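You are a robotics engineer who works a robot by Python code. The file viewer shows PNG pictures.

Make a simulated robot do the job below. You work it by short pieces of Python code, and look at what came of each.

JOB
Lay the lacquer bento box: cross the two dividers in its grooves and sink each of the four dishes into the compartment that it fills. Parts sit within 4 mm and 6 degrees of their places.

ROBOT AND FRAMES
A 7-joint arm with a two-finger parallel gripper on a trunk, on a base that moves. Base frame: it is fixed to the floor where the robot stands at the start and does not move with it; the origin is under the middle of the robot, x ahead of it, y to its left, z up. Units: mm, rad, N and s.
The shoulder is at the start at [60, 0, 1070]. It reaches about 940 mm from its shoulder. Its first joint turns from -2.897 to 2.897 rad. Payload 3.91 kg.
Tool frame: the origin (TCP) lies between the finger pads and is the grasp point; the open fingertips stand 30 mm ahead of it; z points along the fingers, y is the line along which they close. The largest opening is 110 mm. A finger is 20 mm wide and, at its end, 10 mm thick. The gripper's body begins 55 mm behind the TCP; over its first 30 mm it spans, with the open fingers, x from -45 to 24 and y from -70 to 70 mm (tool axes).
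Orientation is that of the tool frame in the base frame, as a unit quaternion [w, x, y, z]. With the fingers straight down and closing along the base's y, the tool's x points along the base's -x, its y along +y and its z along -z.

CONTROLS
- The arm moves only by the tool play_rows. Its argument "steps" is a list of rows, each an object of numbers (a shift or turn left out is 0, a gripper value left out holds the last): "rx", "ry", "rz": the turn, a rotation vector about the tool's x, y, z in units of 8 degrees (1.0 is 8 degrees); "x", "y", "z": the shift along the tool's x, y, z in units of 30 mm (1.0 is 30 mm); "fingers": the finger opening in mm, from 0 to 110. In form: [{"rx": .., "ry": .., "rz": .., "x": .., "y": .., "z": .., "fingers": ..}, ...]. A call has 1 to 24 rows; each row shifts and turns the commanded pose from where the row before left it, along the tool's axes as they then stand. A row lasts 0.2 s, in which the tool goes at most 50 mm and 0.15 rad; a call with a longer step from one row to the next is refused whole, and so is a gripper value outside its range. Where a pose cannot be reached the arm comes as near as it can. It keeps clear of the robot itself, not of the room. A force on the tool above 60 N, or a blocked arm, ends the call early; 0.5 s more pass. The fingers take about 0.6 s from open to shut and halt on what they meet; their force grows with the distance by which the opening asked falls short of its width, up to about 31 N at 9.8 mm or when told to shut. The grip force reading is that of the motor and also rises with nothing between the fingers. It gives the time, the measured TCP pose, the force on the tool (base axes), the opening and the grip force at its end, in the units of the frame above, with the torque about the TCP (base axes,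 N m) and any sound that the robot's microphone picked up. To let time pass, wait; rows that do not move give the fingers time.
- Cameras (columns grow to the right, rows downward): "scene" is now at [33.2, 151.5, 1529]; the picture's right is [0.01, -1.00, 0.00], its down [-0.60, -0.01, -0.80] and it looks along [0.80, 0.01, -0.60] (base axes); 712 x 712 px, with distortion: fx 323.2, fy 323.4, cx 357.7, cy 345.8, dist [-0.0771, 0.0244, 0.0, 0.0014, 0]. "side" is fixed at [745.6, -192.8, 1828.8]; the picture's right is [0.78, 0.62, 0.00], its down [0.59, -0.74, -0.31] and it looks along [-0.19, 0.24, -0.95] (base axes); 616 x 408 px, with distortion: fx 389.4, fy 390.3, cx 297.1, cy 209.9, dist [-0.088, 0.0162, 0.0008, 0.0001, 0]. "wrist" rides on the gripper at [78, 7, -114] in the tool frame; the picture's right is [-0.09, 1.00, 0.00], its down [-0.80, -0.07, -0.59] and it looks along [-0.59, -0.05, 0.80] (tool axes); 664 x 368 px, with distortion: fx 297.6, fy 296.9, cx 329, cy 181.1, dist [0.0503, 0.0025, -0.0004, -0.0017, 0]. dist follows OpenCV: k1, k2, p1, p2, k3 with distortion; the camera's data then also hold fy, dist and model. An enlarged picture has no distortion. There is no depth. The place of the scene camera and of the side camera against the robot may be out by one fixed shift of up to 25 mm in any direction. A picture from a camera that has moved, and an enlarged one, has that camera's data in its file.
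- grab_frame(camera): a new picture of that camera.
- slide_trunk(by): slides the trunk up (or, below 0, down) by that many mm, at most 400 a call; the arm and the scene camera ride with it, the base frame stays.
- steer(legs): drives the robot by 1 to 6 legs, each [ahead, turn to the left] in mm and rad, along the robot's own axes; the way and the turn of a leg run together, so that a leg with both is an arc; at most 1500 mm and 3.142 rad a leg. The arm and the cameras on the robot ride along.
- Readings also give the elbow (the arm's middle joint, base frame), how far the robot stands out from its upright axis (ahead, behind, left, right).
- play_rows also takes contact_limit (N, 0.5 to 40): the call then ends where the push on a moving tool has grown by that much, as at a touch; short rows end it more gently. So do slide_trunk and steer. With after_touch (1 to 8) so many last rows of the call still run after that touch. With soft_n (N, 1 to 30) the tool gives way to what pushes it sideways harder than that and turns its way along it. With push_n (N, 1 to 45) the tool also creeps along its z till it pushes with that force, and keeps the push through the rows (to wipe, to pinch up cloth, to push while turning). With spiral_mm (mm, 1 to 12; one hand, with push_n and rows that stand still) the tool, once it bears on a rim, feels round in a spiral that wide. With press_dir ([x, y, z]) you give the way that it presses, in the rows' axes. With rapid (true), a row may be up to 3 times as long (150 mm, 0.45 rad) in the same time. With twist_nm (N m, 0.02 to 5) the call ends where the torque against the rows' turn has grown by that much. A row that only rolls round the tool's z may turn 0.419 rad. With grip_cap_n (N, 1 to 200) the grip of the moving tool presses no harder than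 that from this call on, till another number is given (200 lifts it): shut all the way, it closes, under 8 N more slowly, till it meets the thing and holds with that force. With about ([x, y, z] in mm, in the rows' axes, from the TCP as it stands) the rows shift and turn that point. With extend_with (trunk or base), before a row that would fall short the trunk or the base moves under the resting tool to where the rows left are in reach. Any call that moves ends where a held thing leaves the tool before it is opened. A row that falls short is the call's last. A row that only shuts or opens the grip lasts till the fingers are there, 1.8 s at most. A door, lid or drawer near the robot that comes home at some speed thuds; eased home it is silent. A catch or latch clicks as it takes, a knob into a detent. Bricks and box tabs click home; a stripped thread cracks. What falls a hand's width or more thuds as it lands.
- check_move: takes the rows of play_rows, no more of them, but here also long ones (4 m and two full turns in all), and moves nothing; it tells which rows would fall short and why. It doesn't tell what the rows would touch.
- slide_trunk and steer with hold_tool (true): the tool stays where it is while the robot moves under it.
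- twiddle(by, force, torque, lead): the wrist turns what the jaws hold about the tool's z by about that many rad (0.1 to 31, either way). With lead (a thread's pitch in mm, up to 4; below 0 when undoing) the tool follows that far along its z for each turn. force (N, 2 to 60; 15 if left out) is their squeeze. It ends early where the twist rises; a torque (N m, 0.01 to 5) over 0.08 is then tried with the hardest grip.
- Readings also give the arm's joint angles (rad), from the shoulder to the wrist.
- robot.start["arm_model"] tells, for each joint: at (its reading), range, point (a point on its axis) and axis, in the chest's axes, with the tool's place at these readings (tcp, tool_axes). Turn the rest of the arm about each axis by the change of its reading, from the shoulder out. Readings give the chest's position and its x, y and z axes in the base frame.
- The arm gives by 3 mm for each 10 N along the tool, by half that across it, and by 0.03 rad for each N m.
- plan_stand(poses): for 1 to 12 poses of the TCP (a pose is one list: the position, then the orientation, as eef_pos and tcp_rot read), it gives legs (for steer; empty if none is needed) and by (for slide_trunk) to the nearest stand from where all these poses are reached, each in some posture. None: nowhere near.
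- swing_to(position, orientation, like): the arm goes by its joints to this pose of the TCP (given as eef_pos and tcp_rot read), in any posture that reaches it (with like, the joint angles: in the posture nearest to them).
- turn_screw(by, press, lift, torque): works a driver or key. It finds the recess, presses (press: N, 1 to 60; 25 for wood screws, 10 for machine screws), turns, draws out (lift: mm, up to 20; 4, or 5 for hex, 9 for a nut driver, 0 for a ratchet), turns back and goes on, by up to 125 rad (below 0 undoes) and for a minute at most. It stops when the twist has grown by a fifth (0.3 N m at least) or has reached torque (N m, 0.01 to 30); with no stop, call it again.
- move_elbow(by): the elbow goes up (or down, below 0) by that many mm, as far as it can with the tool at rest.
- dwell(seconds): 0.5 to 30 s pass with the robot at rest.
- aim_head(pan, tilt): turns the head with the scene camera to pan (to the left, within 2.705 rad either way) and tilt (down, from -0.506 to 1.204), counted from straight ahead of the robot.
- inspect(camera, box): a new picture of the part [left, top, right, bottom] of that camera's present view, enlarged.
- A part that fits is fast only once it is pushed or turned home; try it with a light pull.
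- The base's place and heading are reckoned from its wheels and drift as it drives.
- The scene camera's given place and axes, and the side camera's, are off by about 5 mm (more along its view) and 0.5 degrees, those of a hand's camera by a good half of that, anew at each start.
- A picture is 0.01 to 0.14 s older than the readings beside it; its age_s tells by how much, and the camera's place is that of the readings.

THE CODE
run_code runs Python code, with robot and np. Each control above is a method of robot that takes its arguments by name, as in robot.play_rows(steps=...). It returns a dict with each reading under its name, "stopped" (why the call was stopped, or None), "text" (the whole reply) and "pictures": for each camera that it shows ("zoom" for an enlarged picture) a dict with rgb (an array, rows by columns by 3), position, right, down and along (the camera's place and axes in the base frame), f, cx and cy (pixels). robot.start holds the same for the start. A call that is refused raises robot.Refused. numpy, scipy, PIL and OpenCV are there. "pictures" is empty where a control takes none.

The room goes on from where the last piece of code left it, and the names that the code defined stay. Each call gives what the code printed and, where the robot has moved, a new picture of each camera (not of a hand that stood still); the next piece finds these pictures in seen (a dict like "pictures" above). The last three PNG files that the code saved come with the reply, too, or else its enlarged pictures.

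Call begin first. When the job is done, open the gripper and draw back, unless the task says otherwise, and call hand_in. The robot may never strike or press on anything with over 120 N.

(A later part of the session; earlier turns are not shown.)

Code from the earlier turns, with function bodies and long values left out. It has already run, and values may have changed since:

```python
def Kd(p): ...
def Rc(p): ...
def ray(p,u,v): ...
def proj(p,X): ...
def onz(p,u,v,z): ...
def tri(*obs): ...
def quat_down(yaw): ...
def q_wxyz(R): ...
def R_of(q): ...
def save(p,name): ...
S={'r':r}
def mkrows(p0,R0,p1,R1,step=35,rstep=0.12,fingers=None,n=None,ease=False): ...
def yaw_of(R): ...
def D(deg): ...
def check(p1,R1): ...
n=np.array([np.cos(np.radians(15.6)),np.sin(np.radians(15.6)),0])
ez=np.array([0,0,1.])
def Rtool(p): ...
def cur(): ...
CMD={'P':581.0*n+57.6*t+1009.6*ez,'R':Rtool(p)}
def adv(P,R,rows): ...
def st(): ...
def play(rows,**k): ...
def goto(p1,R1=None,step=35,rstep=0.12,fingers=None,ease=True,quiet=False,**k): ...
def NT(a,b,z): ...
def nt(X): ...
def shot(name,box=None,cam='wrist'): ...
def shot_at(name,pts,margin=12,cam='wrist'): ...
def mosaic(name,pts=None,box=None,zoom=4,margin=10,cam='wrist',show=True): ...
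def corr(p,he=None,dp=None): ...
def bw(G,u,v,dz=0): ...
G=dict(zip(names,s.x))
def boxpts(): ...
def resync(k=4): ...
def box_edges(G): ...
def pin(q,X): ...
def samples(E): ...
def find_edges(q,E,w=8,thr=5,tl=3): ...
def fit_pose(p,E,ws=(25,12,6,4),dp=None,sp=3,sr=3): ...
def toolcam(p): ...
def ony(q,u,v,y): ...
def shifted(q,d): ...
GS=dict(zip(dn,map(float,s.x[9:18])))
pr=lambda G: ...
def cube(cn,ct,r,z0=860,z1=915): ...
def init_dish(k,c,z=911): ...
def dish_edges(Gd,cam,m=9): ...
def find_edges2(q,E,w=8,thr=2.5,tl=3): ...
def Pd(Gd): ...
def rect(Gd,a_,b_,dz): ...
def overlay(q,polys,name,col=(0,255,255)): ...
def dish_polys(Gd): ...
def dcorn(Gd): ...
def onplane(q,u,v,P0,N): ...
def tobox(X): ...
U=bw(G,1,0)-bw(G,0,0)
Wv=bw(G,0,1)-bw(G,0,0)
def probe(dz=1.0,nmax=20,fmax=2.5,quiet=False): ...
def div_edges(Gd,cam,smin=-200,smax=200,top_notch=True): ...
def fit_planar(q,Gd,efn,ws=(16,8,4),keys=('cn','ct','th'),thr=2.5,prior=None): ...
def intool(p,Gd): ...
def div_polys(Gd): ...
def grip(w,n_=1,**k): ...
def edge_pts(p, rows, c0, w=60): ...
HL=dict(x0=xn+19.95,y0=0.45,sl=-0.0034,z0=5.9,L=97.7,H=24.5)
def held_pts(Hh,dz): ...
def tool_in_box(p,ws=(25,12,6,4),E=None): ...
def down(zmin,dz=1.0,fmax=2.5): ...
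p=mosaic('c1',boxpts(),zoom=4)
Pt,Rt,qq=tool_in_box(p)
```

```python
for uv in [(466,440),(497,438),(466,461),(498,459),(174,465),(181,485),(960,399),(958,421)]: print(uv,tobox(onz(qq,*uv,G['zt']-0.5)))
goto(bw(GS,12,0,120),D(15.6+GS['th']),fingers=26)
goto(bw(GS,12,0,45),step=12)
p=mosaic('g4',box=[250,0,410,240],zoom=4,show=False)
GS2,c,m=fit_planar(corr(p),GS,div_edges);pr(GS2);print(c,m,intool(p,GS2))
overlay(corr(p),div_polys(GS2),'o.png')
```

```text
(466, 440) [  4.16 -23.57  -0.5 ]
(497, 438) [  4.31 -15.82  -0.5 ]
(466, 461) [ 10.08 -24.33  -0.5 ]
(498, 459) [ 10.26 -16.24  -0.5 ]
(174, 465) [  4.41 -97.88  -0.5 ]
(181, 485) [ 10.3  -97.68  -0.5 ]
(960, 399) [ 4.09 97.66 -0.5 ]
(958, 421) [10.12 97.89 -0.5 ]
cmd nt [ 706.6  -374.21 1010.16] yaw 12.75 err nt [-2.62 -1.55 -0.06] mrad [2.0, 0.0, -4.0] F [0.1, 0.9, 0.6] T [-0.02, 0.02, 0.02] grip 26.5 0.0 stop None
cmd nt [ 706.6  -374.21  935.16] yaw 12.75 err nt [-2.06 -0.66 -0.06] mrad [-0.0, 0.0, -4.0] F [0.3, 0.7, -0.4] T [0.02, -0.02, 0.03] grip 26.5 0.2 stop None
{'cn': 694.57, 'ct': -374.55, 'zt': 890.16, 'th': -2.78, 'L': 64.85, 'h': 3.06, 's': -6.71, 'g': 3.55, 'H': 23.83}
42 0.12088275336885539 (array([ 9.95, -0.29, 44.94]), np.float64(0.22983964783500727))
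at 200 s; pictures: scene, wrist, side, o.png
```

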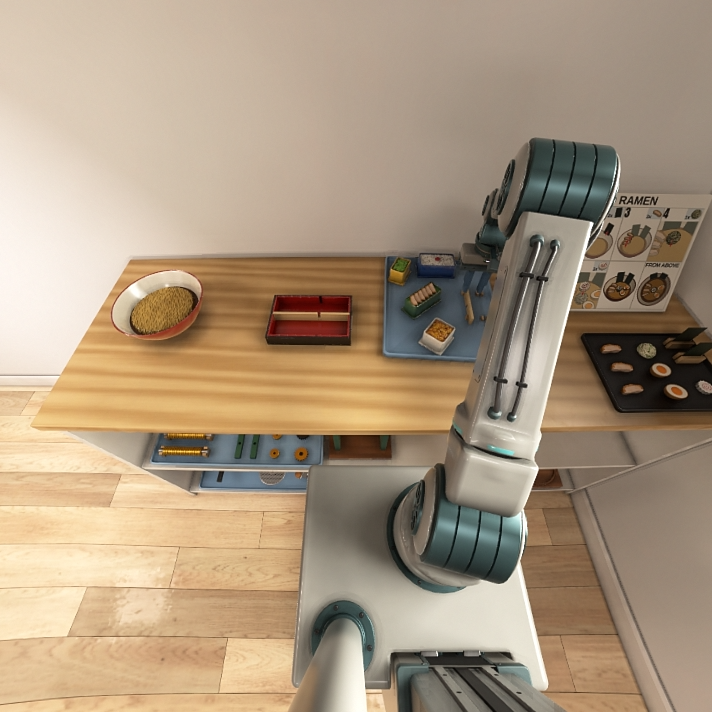

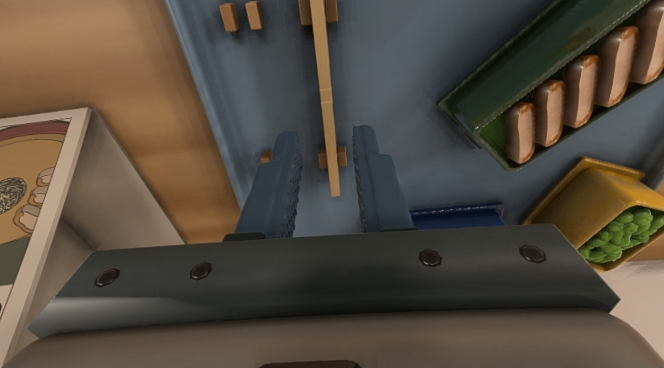

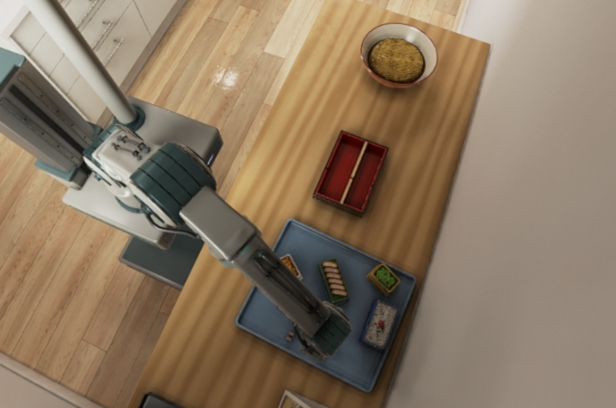

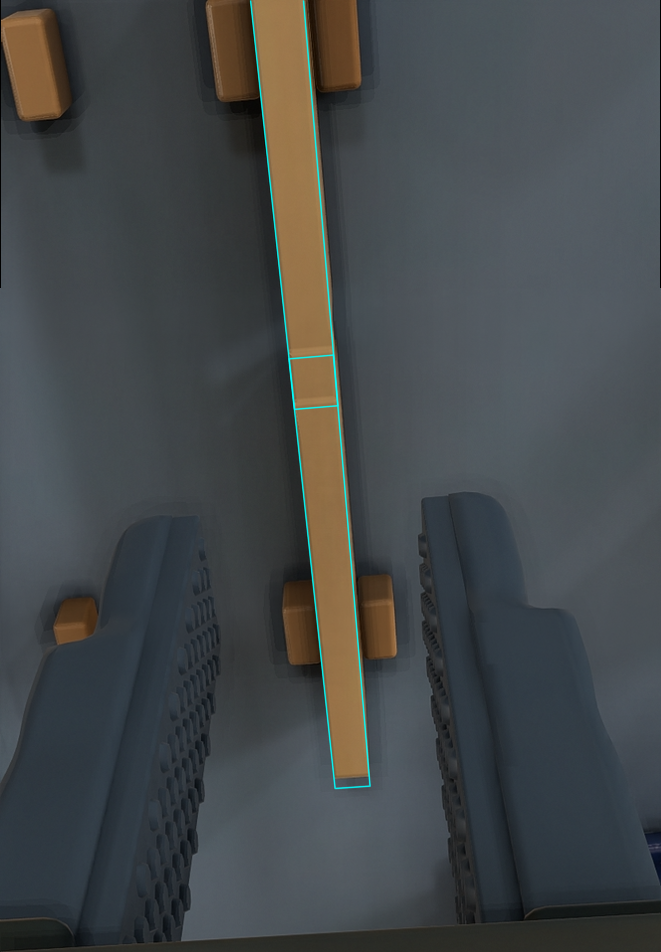

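```python
P=CMD['P']+2*n;P[2]=897
goto(P,step=6)
p=mosaic('g5',box=[250,0,410,240],zoom=4,show=False)
def strip(p,z0,rows=range(20,480,50),w=70):
    q=toolcam(p);out=[]
    for y,a_,b_ in edge_pts(p,rows,lambda y:pin(q,[onz(q,400,y,z0)*[1,0,1]])[0,0],w=w):
        out.append(np.r_[onz(q,a_,y,z0)[:2],onz(q,b_,y,z0+24.5)[:2]])
    o=np.array(out);l=np.polyfit(o[:,0],o[:,1],1);r_=np.polyfit(o[:,2],o[:,3],1)
    print('slope',np.round([l[0],r_[0]],4).tolist(),'y at 0',l[1],r_[1],'mid',(l[1]+r_[1])/2);return (l+r_)/2
sl,y0=strip(p,6)
if abs(y0-0.45)>0.5:
    goto(CMD['P']+CMD['R'].apply([0,y0-0.45,0]),ease=False)
    p=mosaic('g5',box=[250,0,410,240],zoom=4,show=False);strip(p,6)
grip(12);grip(0)
p=mosaic('g6',box=[250,0,410,240],zoom=4);strip(p,6)
```

```text
cmd nt [ 708.6  -374.21  897.  ] yaw 12.75 err nt [-2.33 -1.15  0.1 ] mrad [-0.0, 0.0, -4.0] F [0.6, -0.6, -0.4] T [-0.01, -0.02, -0.01] grip 26.5 0.1 stop None
slope [-0.1031, 0.0043] y at 0 1.7636934660377204 4.433541416300161 mid 3.098617441168941
cmd nt [ 708.74 -371.57  897.  ] yaw 12.75 err nt [-2.85 -0.36 -0.8 ] mrad [-0.0, 0.0, -4.0] F [0.4, -0.2, 0.5] T [0.0, -0.02, 0.02] grip 26.5 0.0 stop None
slope [-0.0073, 0.0054] y at 0 -4.405570121127276 1.4888509172091837 mid -1.4583596019590463
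cmd nt [ 708.74 -371.57  897.  ] yaw 12.75 err nt [-2.81 -0.58 -0.6 ] mrad [-0.0, 0.0, -4.0] F [0.3, -0.3, -0.5] T [0.01, -0.01, 0.03] grip 12.7 0.1 stop None
cmd nt [ 708.74 -371.57  897.  ] yaw 12.75 err nt [-2.79 -0.9  -0.7 ] mrad [-0.0, 0.0, -2.0] F [-0.3, -1.3, -0.2] T [-0.05, -0.03, 0.03] grip 5.1 31.2 stop None
slope [-0.0068, -0.007] y at 0 -2.701032935315659 3.497569429053059 mid 0.3982682468687
at 205 s; pictures: scene, wrist, side, g6.png
```

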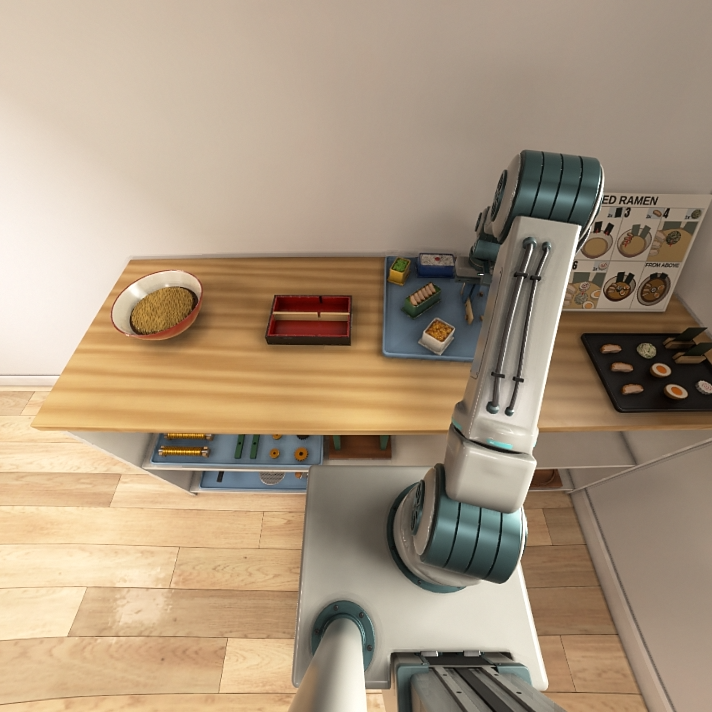

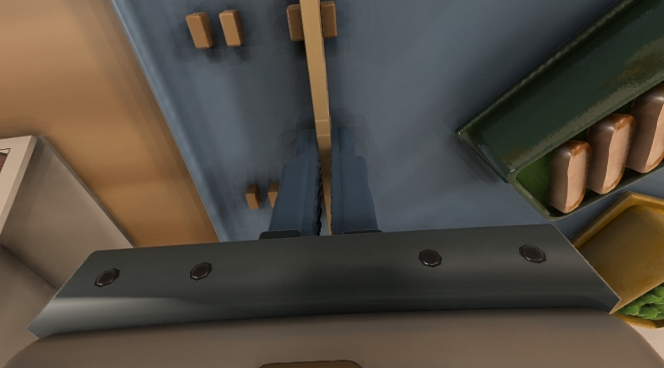

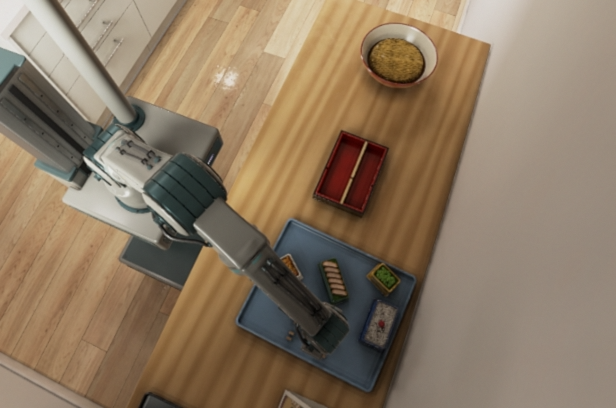

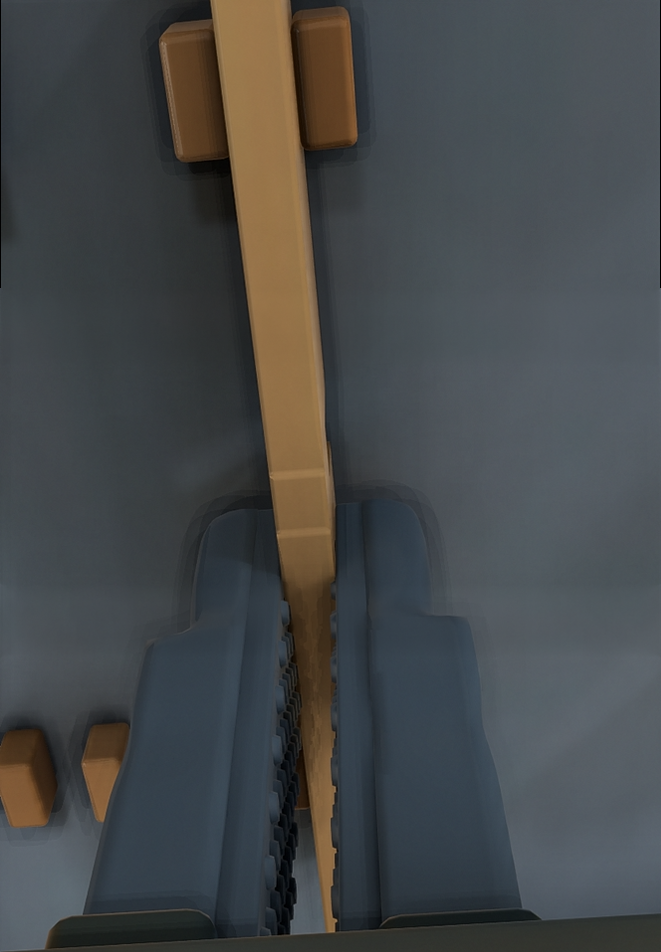

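```python
goto(CMD['P']+CMD['R'].apply([0,-1.2,0]),ease=False)
P=CMD['P'].copy();P[2]=915
goto(P,step=4)
P[2]=1010
goto(P,step=15)
p=mosaic('h2',box=[250,0,410,240],zoom=6);sl,y0=strip(p,6.2,rows=range(20,600,40),w=90)
```

```text
cmd nt [ 708.68 -372.76  897.  ] yaw 12.75 err nt [-1.78 -1.11 -1.3 ] mrad [2.0, 0.0, -2.0] F [-0.4, 0.0, -0.1] T [0.02, -0.01, 0.03] grip 5.1 31.0 stop None
cmd nt [ 708.68 -372.76  915.  ] yaw 12.75 err nt [-2.51 -1.11 -0.6 ] mrad [2.0, 0.0, -4.0] F [-0.2, -0.3, -0.2] T [-0.01, 0.0, -0.01] grip 5.1 31.4 stop None
cmd nt [ 708.68 -372.76 1010.  ] yaw 12.75 err nt [-2.31 -0.03  0.9 ] mrad [2.0, 0.0, -4.0] F [-0.3, 0.1, 0.1] T [-0.05, -0.02, 0.0] grip 5.1 31.5 stop None
slope [-0.0036, -0.0019] y at 0 -2.665913606901495 3.424103311024305 mid 0.37909485206140503
at 210 s; pictures: scene, wrist, side, h2.png
```

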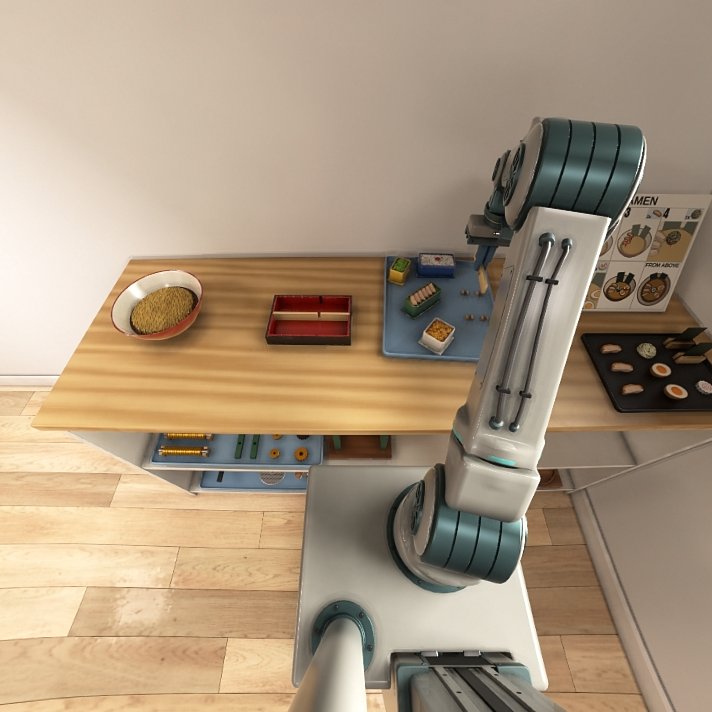

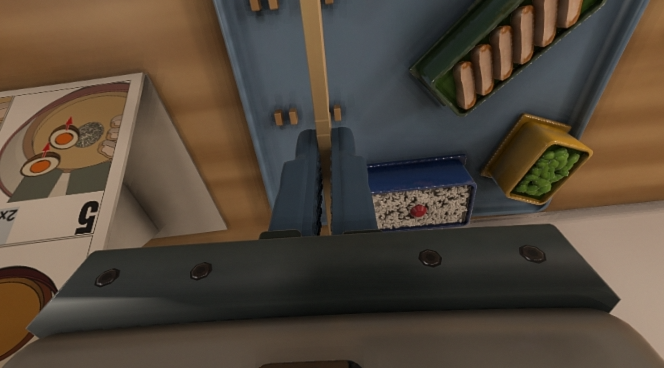

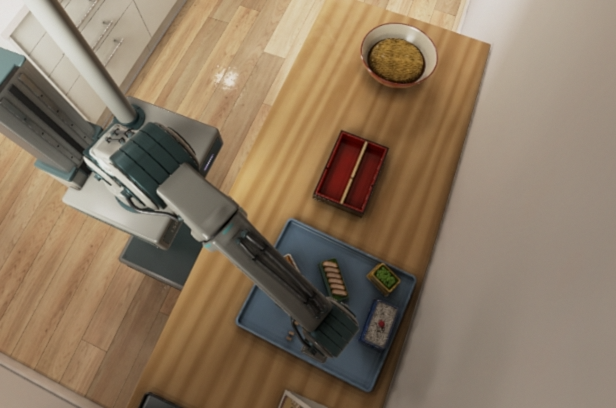

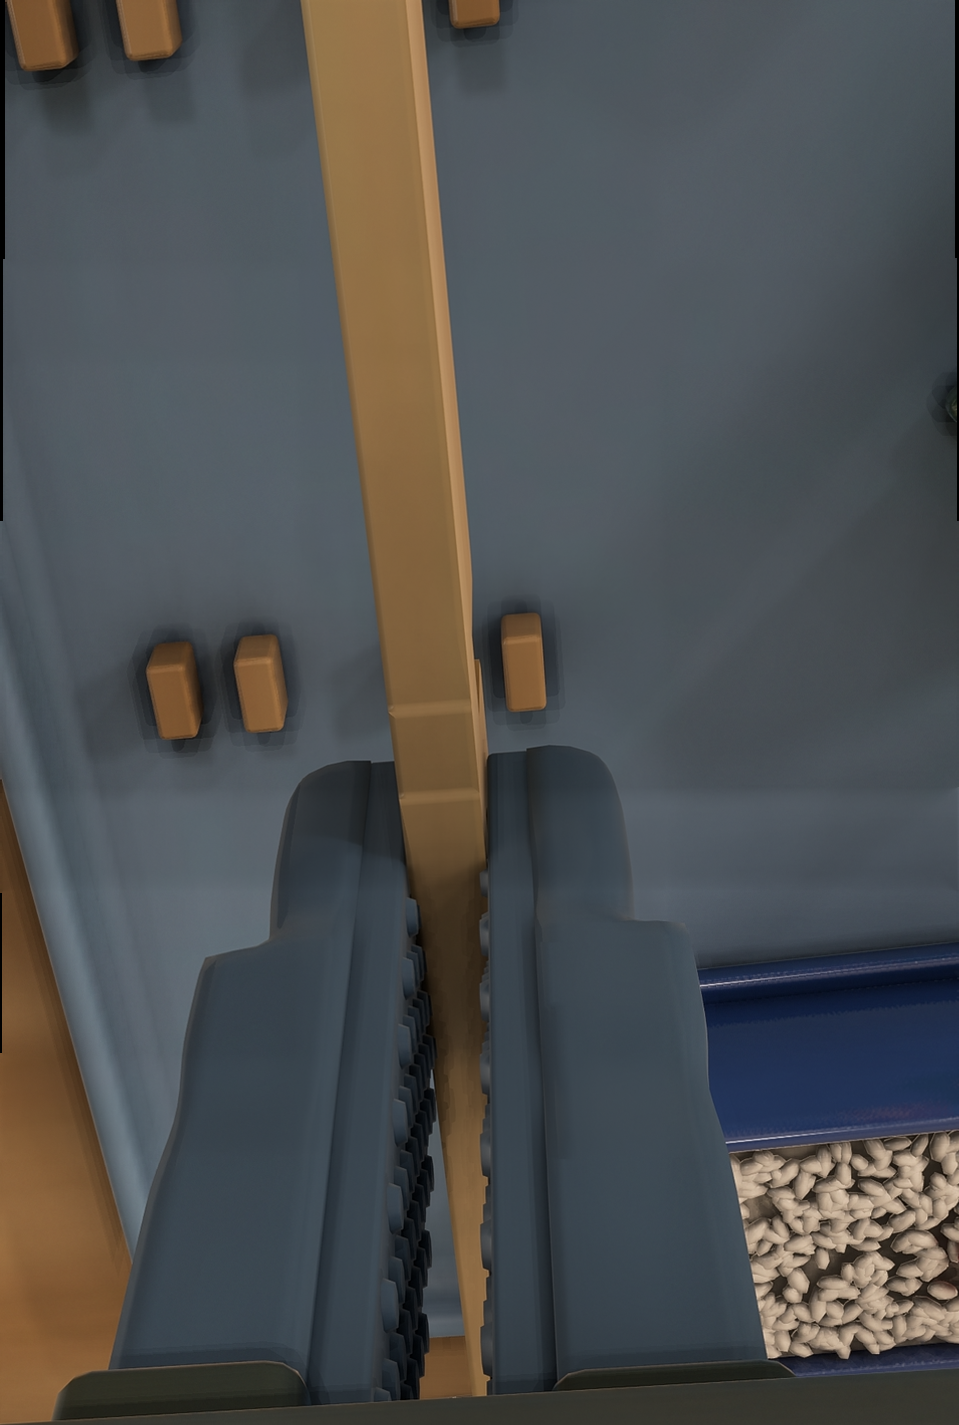

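```python
q=toolcam(p)
print(onz(q,430,703,6.9),onz(q,440,791,6.9),onz(q,431,714,6.2),onz(q,441,802,6.2),onz(q,479,660,30.7))
xn=(onz(q,430,703,6.9)[0]+onz(q,440,791,6.9)[0])/2
HS=dict(x0=xn-6.9,y0=0.4,sl=-0.003,z0=6.2,L=64.8,H=24.5);print(HS)
goto(NT(660,-150,1020),D(70),step=25,rstep=0.08,quiet=True)
goto(bw(G,-HS['x0'],-20,125),D(140),step=25,rstep=0.08,quiet=True)
goto(bw(G,-HS['x0'],-20,110),D(196.3),step=25,rstep=0.08)
goto(bw(G,-HS['x0'],-20,60),step=10)
print(S['r']['joint angles'])
p=mosaic('p4',box=[40,0,560,240],zoom=3)
Pt,Rt,qq=tool_in_box(p);print(tobox(Pt+Rt.apply(held_pts(HS,24.5))))
```

```text
[21.64  0.32  6.9 ] [14.46  0.37  6.9 ] [21.09  0.35  6.2 ] [13.9   0.41  6.2 ] [14.47  3.35 30.7 ]
{'x0': np.float64(11.150186189012663), 'y0': 0.4, 'sl': -0.003, 'z0': 6.2, 'L': 64.8, 'H': 24.5}
cmd nt [ 619.12   20.72 1000.02] yaw -163.70 err nt [ 0.8  -2.56 -0.22] mrad [-1.0, 4.0, -7.0] F [1.1, -0.5, -0.2] T [0.02, -0.01, -0.01] grip 5.1 31.1 stop None
cmd nt [619.12  20.72 950.02] yaw -163.70 err nt [-0.17 -1.57  0.48] mrad [-1.0, 4.0, -7.0] F [-1.3, 0.2, 0.0] T [-0.04, 0.01, -0.01] grip 5.1 30.7 stop None
[0.037, 0.698, 0.689, 1.726, -0.539, 0.918, -2.258]
  fit [-1.6  -0.33 -0.43  0.74  1.76  0.66] 66 0.31
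[[ 63.51 -21.47  28.76]
 [ -1.29 -21.35  28.96]
 [-66.09 -21.23  29.16]]
at 223 s; pictures: scene, wrist, side, p4.png
```

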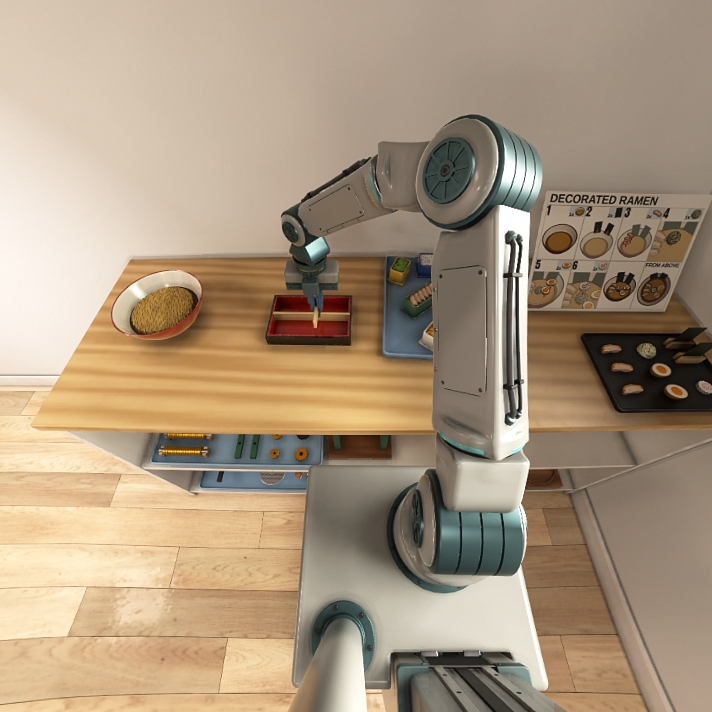

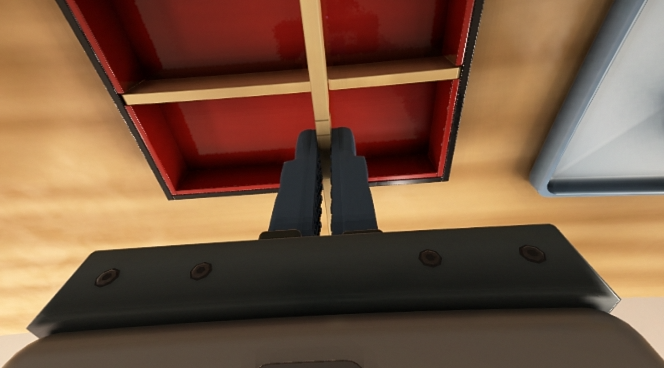

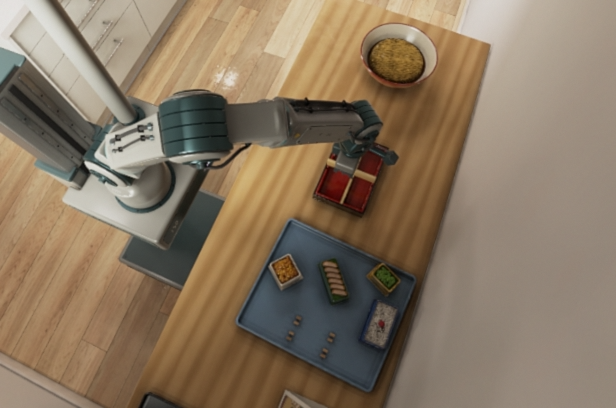

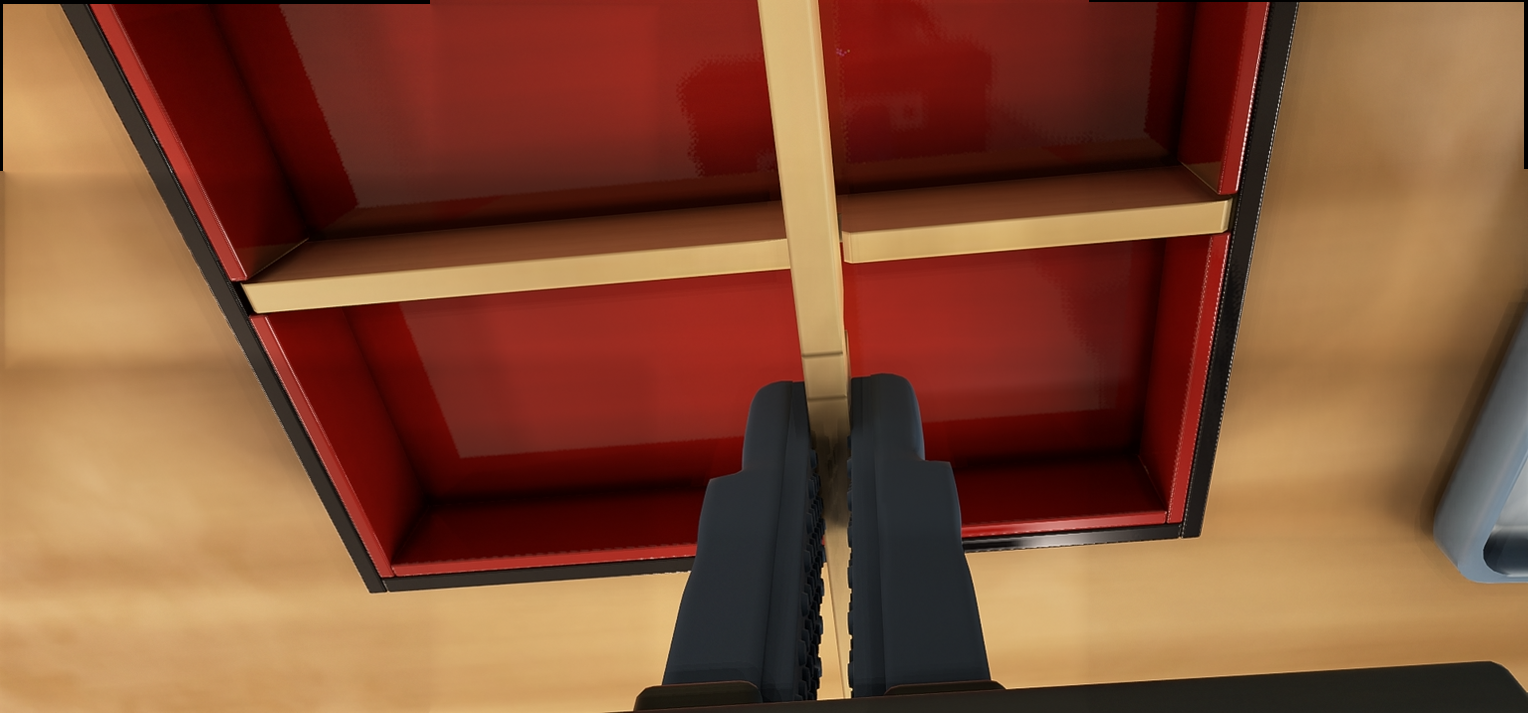

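```python
goto(CMD['P']+1.5*U+1.35*Wv-24*ez,step=4)
p=mosaic('p5',box=[20,0,560,240],zoom=3,show=False)
Pt,Rt,qq=tool_in_box(p);print(tobox(Pt+Rt.apply(held_pts(HS,24.5))))
mosaic('s1',box=[255,275,365,355],cam='scene',zoom=6)
mosaic('s2',box=[305,122,405,222],cam='side',zoom=6)
```

```text
cmd nt [620.61  22.09 926.02] yaw -163.70 err nt [ 0.03 -0.6   0.08] mrad [-1.0, 4.0, -7.0] F [-0.2, 0.7, -0.5] T [-0.02, 0.04, -0.01] grip 5.1 30.6 stop None
  fit [-1.43 -0.83  0.4  -0.14  1.27 -1.49] 68 0.26
[[ 65.18 -19.12   4.19]
 [  0.38 -19.04   4.39]
 [-64.42 -18.95   4.6 ]]
at 225 s; pictures: scene, wrist, side, s1.png, s2.png
```

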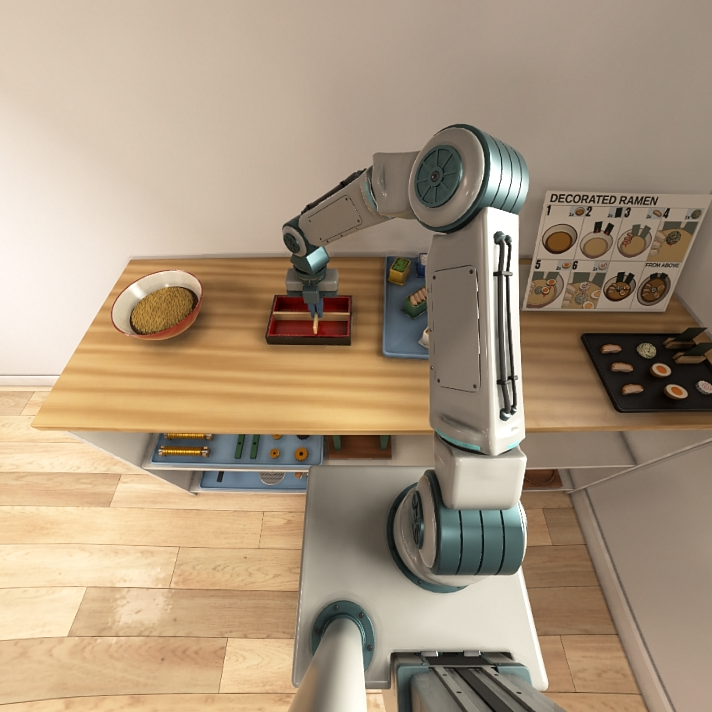

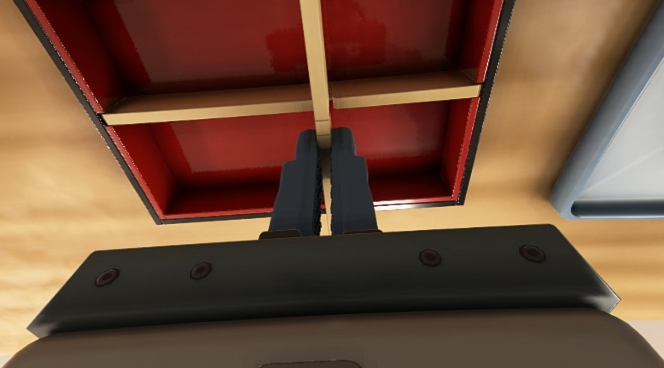

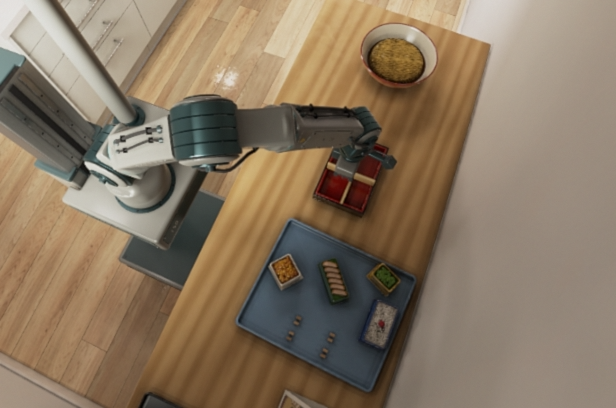

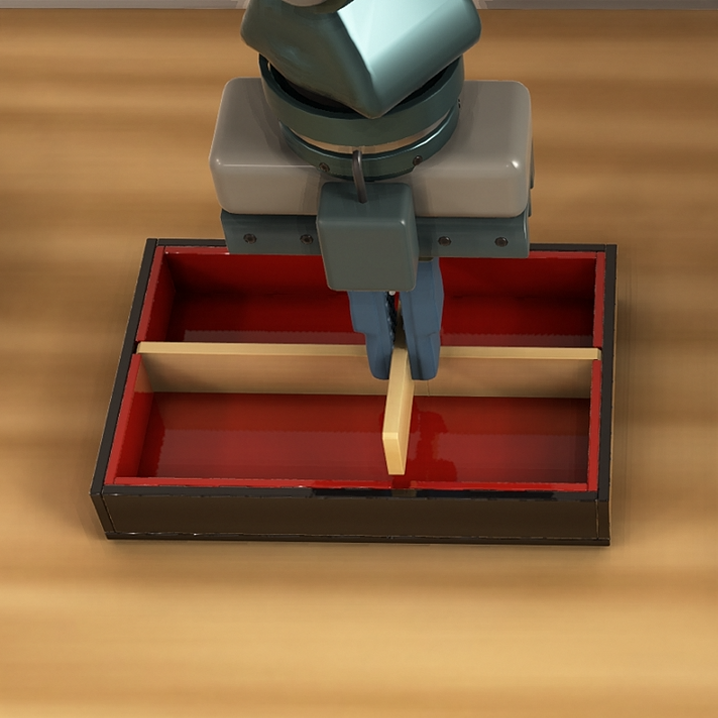

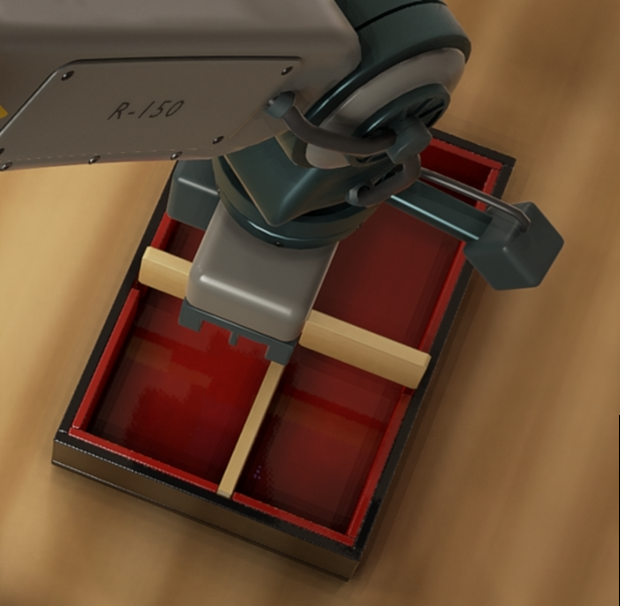

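```python
def servo(Hh,target,dz=0,box=[20,0,560,240]):
    p=mosaic('ps',box=box,zoom=3,show=False)
    Pt,Rt,qq=tool_in_box(p,ws=(12,6,4));X=tobox(Pt+Rt.apply(held_pts(Hh,Hh['H'])));print(X);return np.array(target)-X[1,:2]
goto(CMD['P']-0.15*U-0.95*Wv-2*ez,ease=False)
e=servo(HS,[0.2,-19.98]);print(e)
```

```text
cmd nt [620.47  21.13 924.02] yaw -163.70 err nt [-0.28  0.58 -0.12] mrad [-1.0, 4.0, -7.0] F [0.0, -0.5, 0.1] T [0.01, 0.01, 0.01] grip 5.1 30.9 stop None
  fit [-1.07  0.72 -0.13  0.65  0.94  0.2 ] 69 0.24
[[ 65.37 -19.49   1.75]
 [  0.57 -19.44   2.02]
 [-64.22 -19.39   2.28]]
[-0.37 -0.54]
at 225 s; pictures: scene, wrist, side, 454_zoom.png, 455_zoom.png, 456_zoom.png
```

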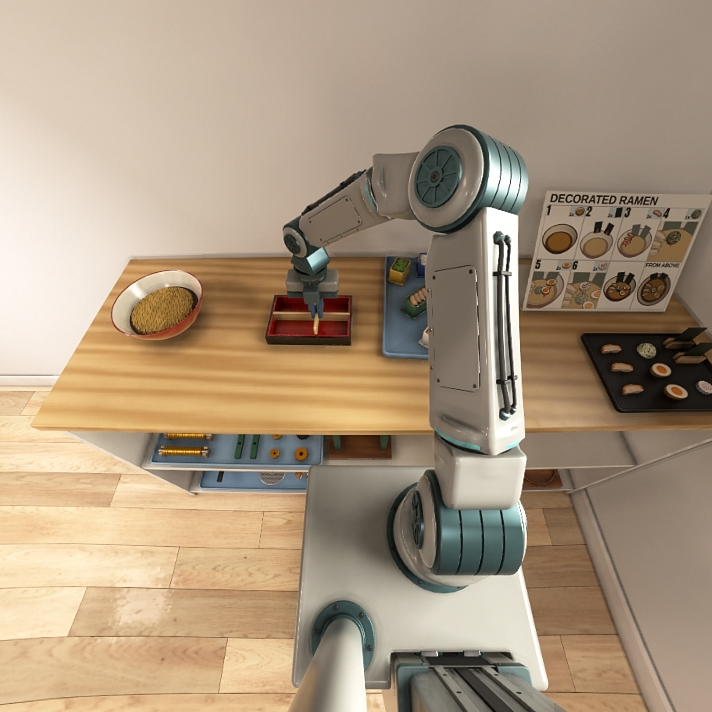

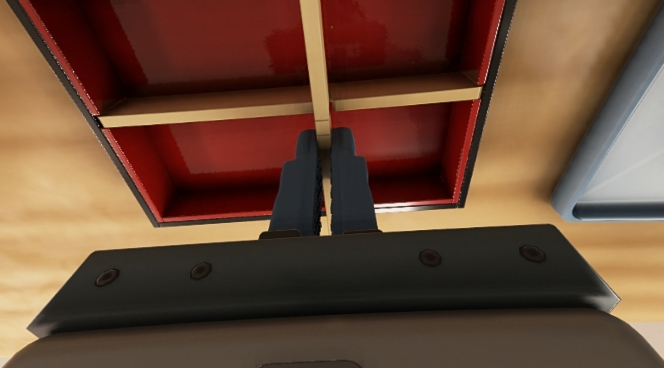

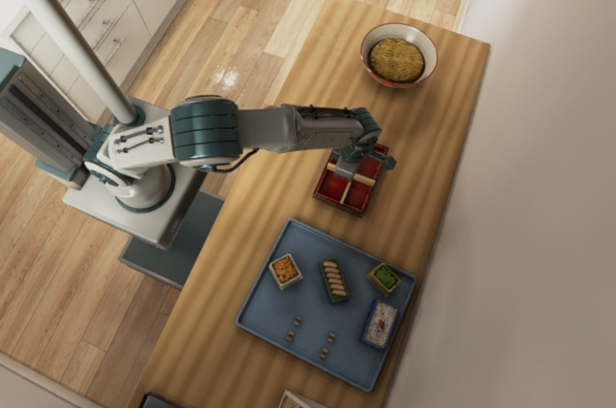

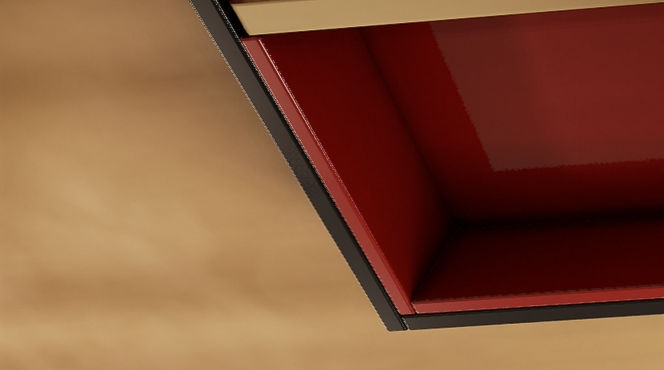

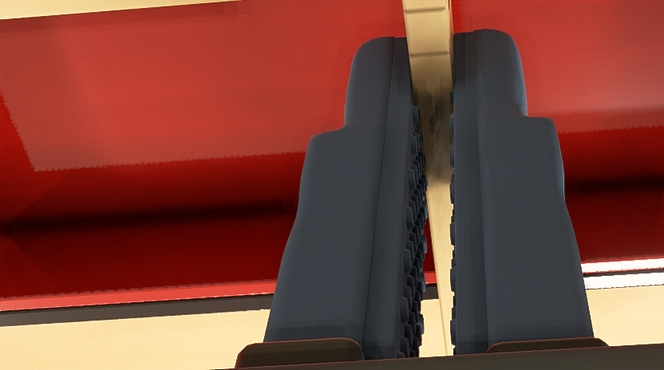

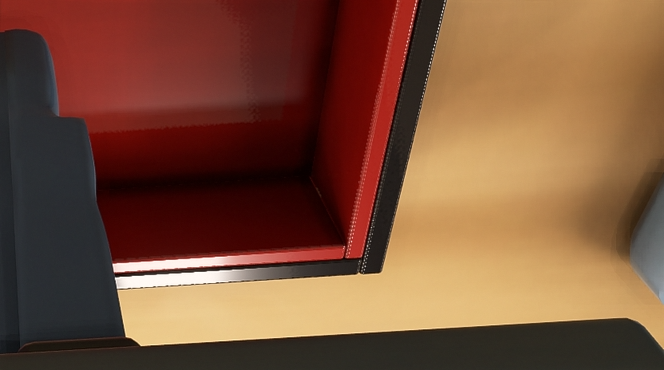

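```python
goto(CMD['P']-0.35*U-0.55*Wv-0.5*ez,ease=False)
print(down(915,fmax=3))
e=servo(HS,[0.2,-19.98]);print(e)
mosaic('s1',box=[255,275,365,355],cam='scene',zoom=6)
```

```text
cmd nt [620.12  20.58 923.52] yaw -163.70 err nt [-0.71 -0.52  1.28] mrad [-1.0, 4.0, -7.0] F [0.1, 0.2, 0.5] T [-0.01, -0.03, 0.02] grip 5.1 31.0 stop None
922.5 922.6 [1.4, -0.3, 0.0] [-0.01, -0.04, -0.01] 5.1 []
921.5 923.1 [0.0, 0.9, 0.6] [-0.01, -0.02, -0.01] 5.1 []
920.5 921.1 [0.3, -0.4, -0.2] [-0.02, 0.02, 0.0] 5.1 []
919.5 920.3 [-0.5, 0.7, -0.5] [0.0, 0.01, 0.0] 5.1 []
918.5 919.4 [-3.0, 0.0, 1.1] [0.03, 0.0, 0.01] 5.1 []
True
  fit [-0.26  0.39 -0.44 -0.08  0.45 -0.34] 67 0.24
[[ 64.79 -20.53  -3.14]
 [ -0.01 -20.51  -2.83]
 [-64.81 -20.49  -2.52]]
[0.21 0.53]
at 231 s; pictures: scene, wrist, side, s1.png
```

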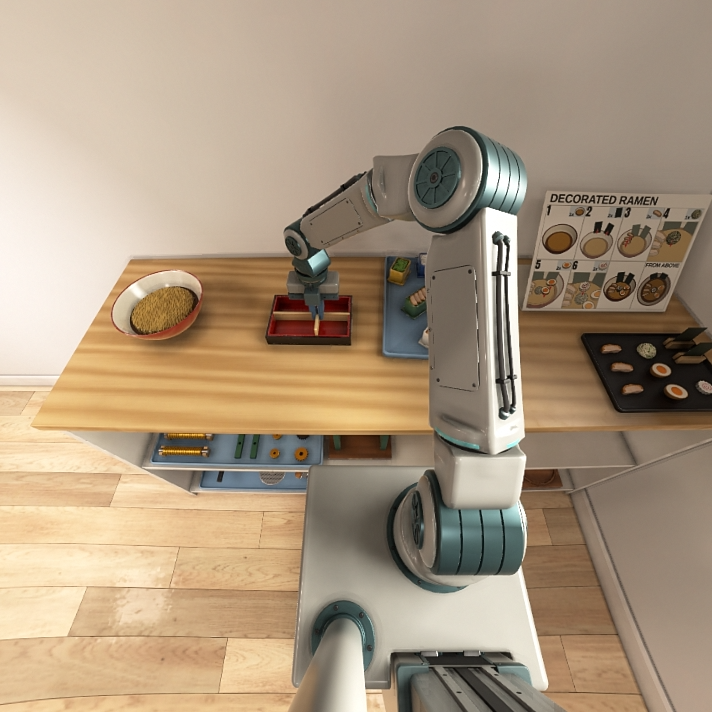

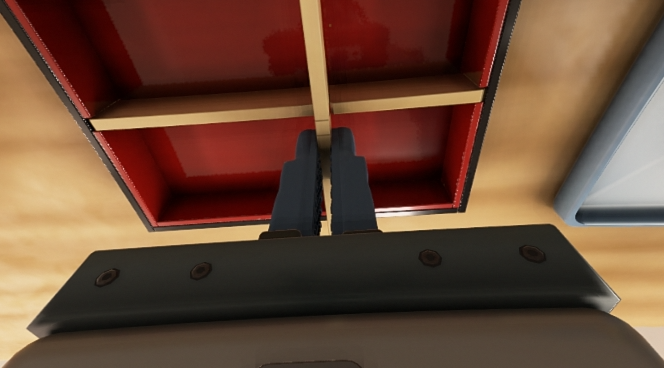

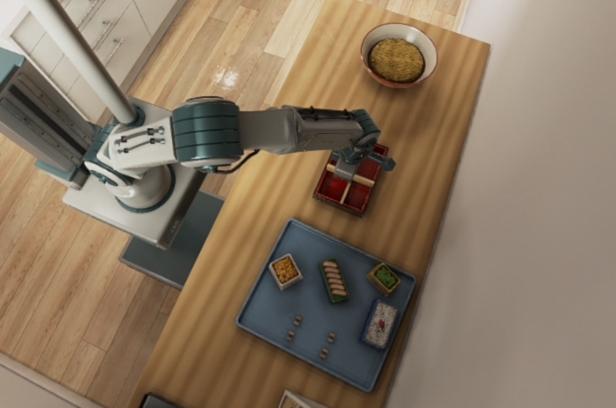

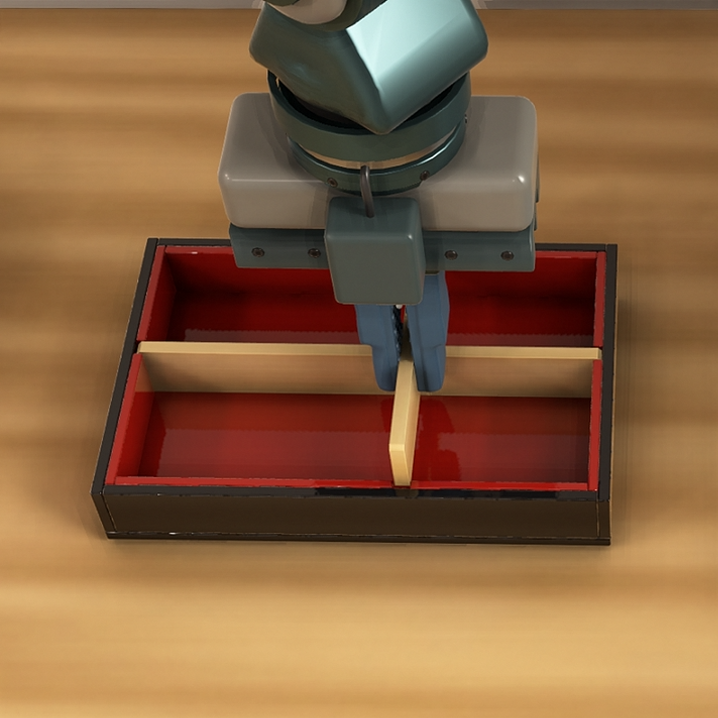

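```python
goto(CMD['P']-0.3*U+0.4*Wv-0.5*ez,ease=False)
print(down(899,dz=1.5,fmax=5) or down(890,dz=1,fmax=4.5))
e=servo(HS,[0.2,-19.98],box=[0,0,560,240]);print(e)
mosaic('s1',box=[255,275,365,355],cam='scene',zoom=6)
mosaic('s2',box=[305,122,405,222],cam='side',zoom=6)
```

```text
cmd nt [619.82  20.98 918.02] yaw -163.70 err nt [-0.3  -0.53  1.38] mrad [-1.0, 6.0, -7.0] F [-2.5, 0.5, 0.9] T [0.0, 0.07, 0.01] grip 5.1 31.3 stop None
916.5 917.2 [0.1, 0.7, 0.2] [0.03, -0.04, 0.03] 5.1 []
915.0 914.9 [-0.8, 1.4, 0.4] [0.1, -0.03, 0.0] 5.1 []
913.5 913.3 [-0.3, 2.5, 1.3] [0.1, 0.02, 0.0] 5.1 []
912.0 912.2 [-1.1, 0.3, -0.1] [0.01, 0.01, 0.07] 5.1 []
910.5 911.0 [-0.3, -0.1, 0.0] [0.05, -0.03, 0.05] 5.1 []
909.0 908.4 [1.1, 0.4, -0.5] [-0.03, -0.01, -0.01] 5.1 []
907.5 907.2 [-0.6, -0.3, 0.6] [-0.01, 0.0, 0.01] 5.1 []
906.0 904.9 [-0.0, -0.8, 0.6] [0.0, 0.02, 0.0] 5.1 []
904.5 904.0 [-0.1, -0.4, 0.3] [-0.01, 0.04, -0.03] 5.1 []
903.0 902.6 [-0.6, -0.7, -0.4] [0.0, -0.01, -0.04] 5.1 []
901.5 901.1 [0.1, -0.8, -0.4] [-0.03, 0.01, -0.01] 5.1 []
900.0 900.7 [0.3, 0.6, -0.3] [-0.02, 0.0, -0.02] 5.1 []
899.0 898.6 [0.3, -0.6, 0.1] [-0.03, 0.01, -0.04] 5.1 []
898.0 898.6 [-1.2, -1.2, 0.7] [0.0, 0.0, -0.03] 5.1 []
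897.0 898.6 [-0.2, -0.0, 1.1] [-0.01, 0.02, -0.02] 5.1 []
896.0 897.9 [-1.1, -3.0, 0.6] [0.01, -0.04, -0.13] 5.1 []
895.0 895.6 [-0.7, -1.4, 1.2] [0.0, -0.1, -0.06] 5.1 []
894.0 895.6 [1.7, -1.3, 4.3] [0.02, 0.0, -0.04] 5.1 []
True
  fit [-0.93  0.23  0.45 -0.57  0.77 -2.24] 33 0.28
[[ 64.61 -19.26 -26.36]
 [ -0.19 -19.44 -26.26]
 [-64.99 -19.63 -26.15]]
[ 0.39 -0.54]
at 252 s; pictures: scene, wrist, side, s1.png, s2.png
```

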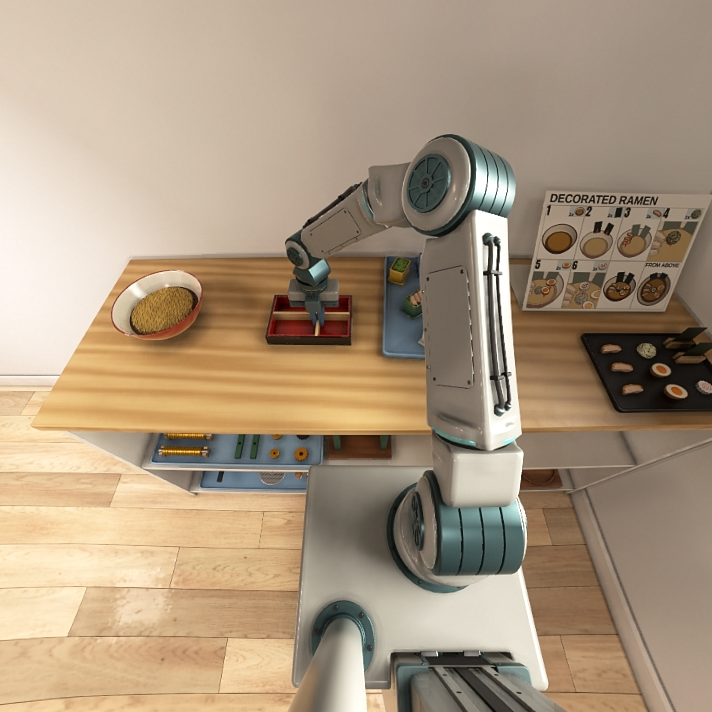

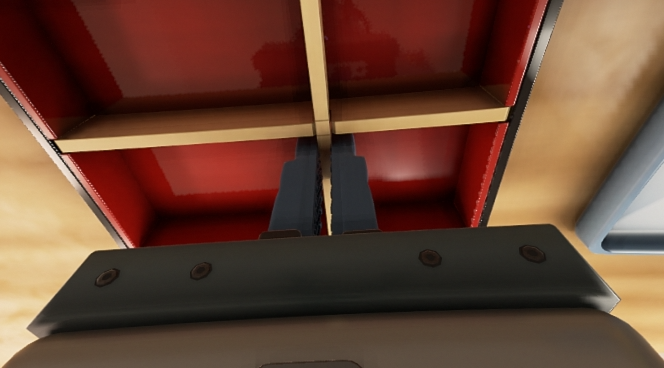

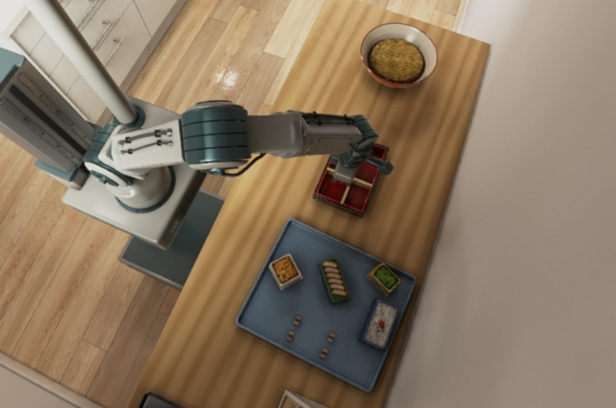

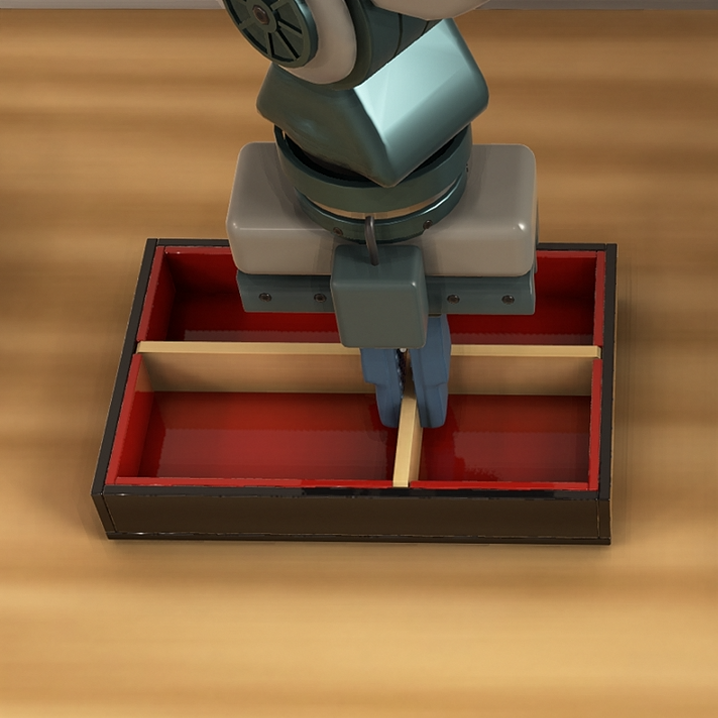

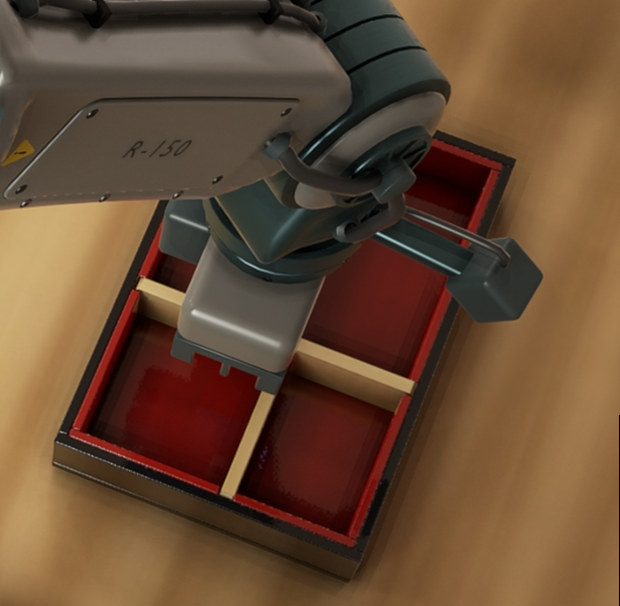

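```python
goto(CMD['P']+1.2*ez,ease=False)
grip(12);grip(26)
goto(CMD['P']+40*ez,step=8,quiet=True)
goto(bw(G,0,0,140),step=20,quiet=True)
goto(bw(G,0,-20,150),D(106),fingers=110,quiet=True)
goto(bw(G,-55,0,150),D(16))
p=mosaic('c2',boxpts(),zoom=4)
Pt,Rt,qq=tool_in_box(p)
```

```text
cmd nt [619.82  20.98 895.22] yaw -163.70 err nt [-0.2   1.31  0.38] mrad [-0.0, -0.0, -6.0] F [1.9, -0.5, 2.6] T [0.03, -0.04, -0.06] grip 5.1 31.3 stop None
cmd nt [619.82  20.98 895.22] yaw -163.70 err nt [ 0.68 -0.38  0.78] mrad [-0.0, -0.0, -6.0] F [0.5, 0.4, -0.9] T [-0.01, -0.03, -0.03] grip 12.1 0.0 stop None
cmd nt [619.82  20.98 895.22] yaw -163.70 err nt [ 0.7  -0.29  0.68] mrad [-0.0, 2.0, -6.0] F [-1.2, -0.1, -0.2] T [0.01, -0.02, 0.03] grip 25.6 0.0 stop None
cmd nt [ 575.11   40.37 1040.02] yaw 16.00 err nt [ 0.02 -0.77  1.28] mrad [4.0, 1.0, -5.0] F [-0.2, -0.2, 0.8] T [-0.01, -0.04, 0.01] grip 109.8 0.1 stop None
  fit [ 0.47 -0.23 -0.7   0.28  0.25  4.92] 115 0.13
at 266 s; pictures: scene, wrist, side, c2.png
```

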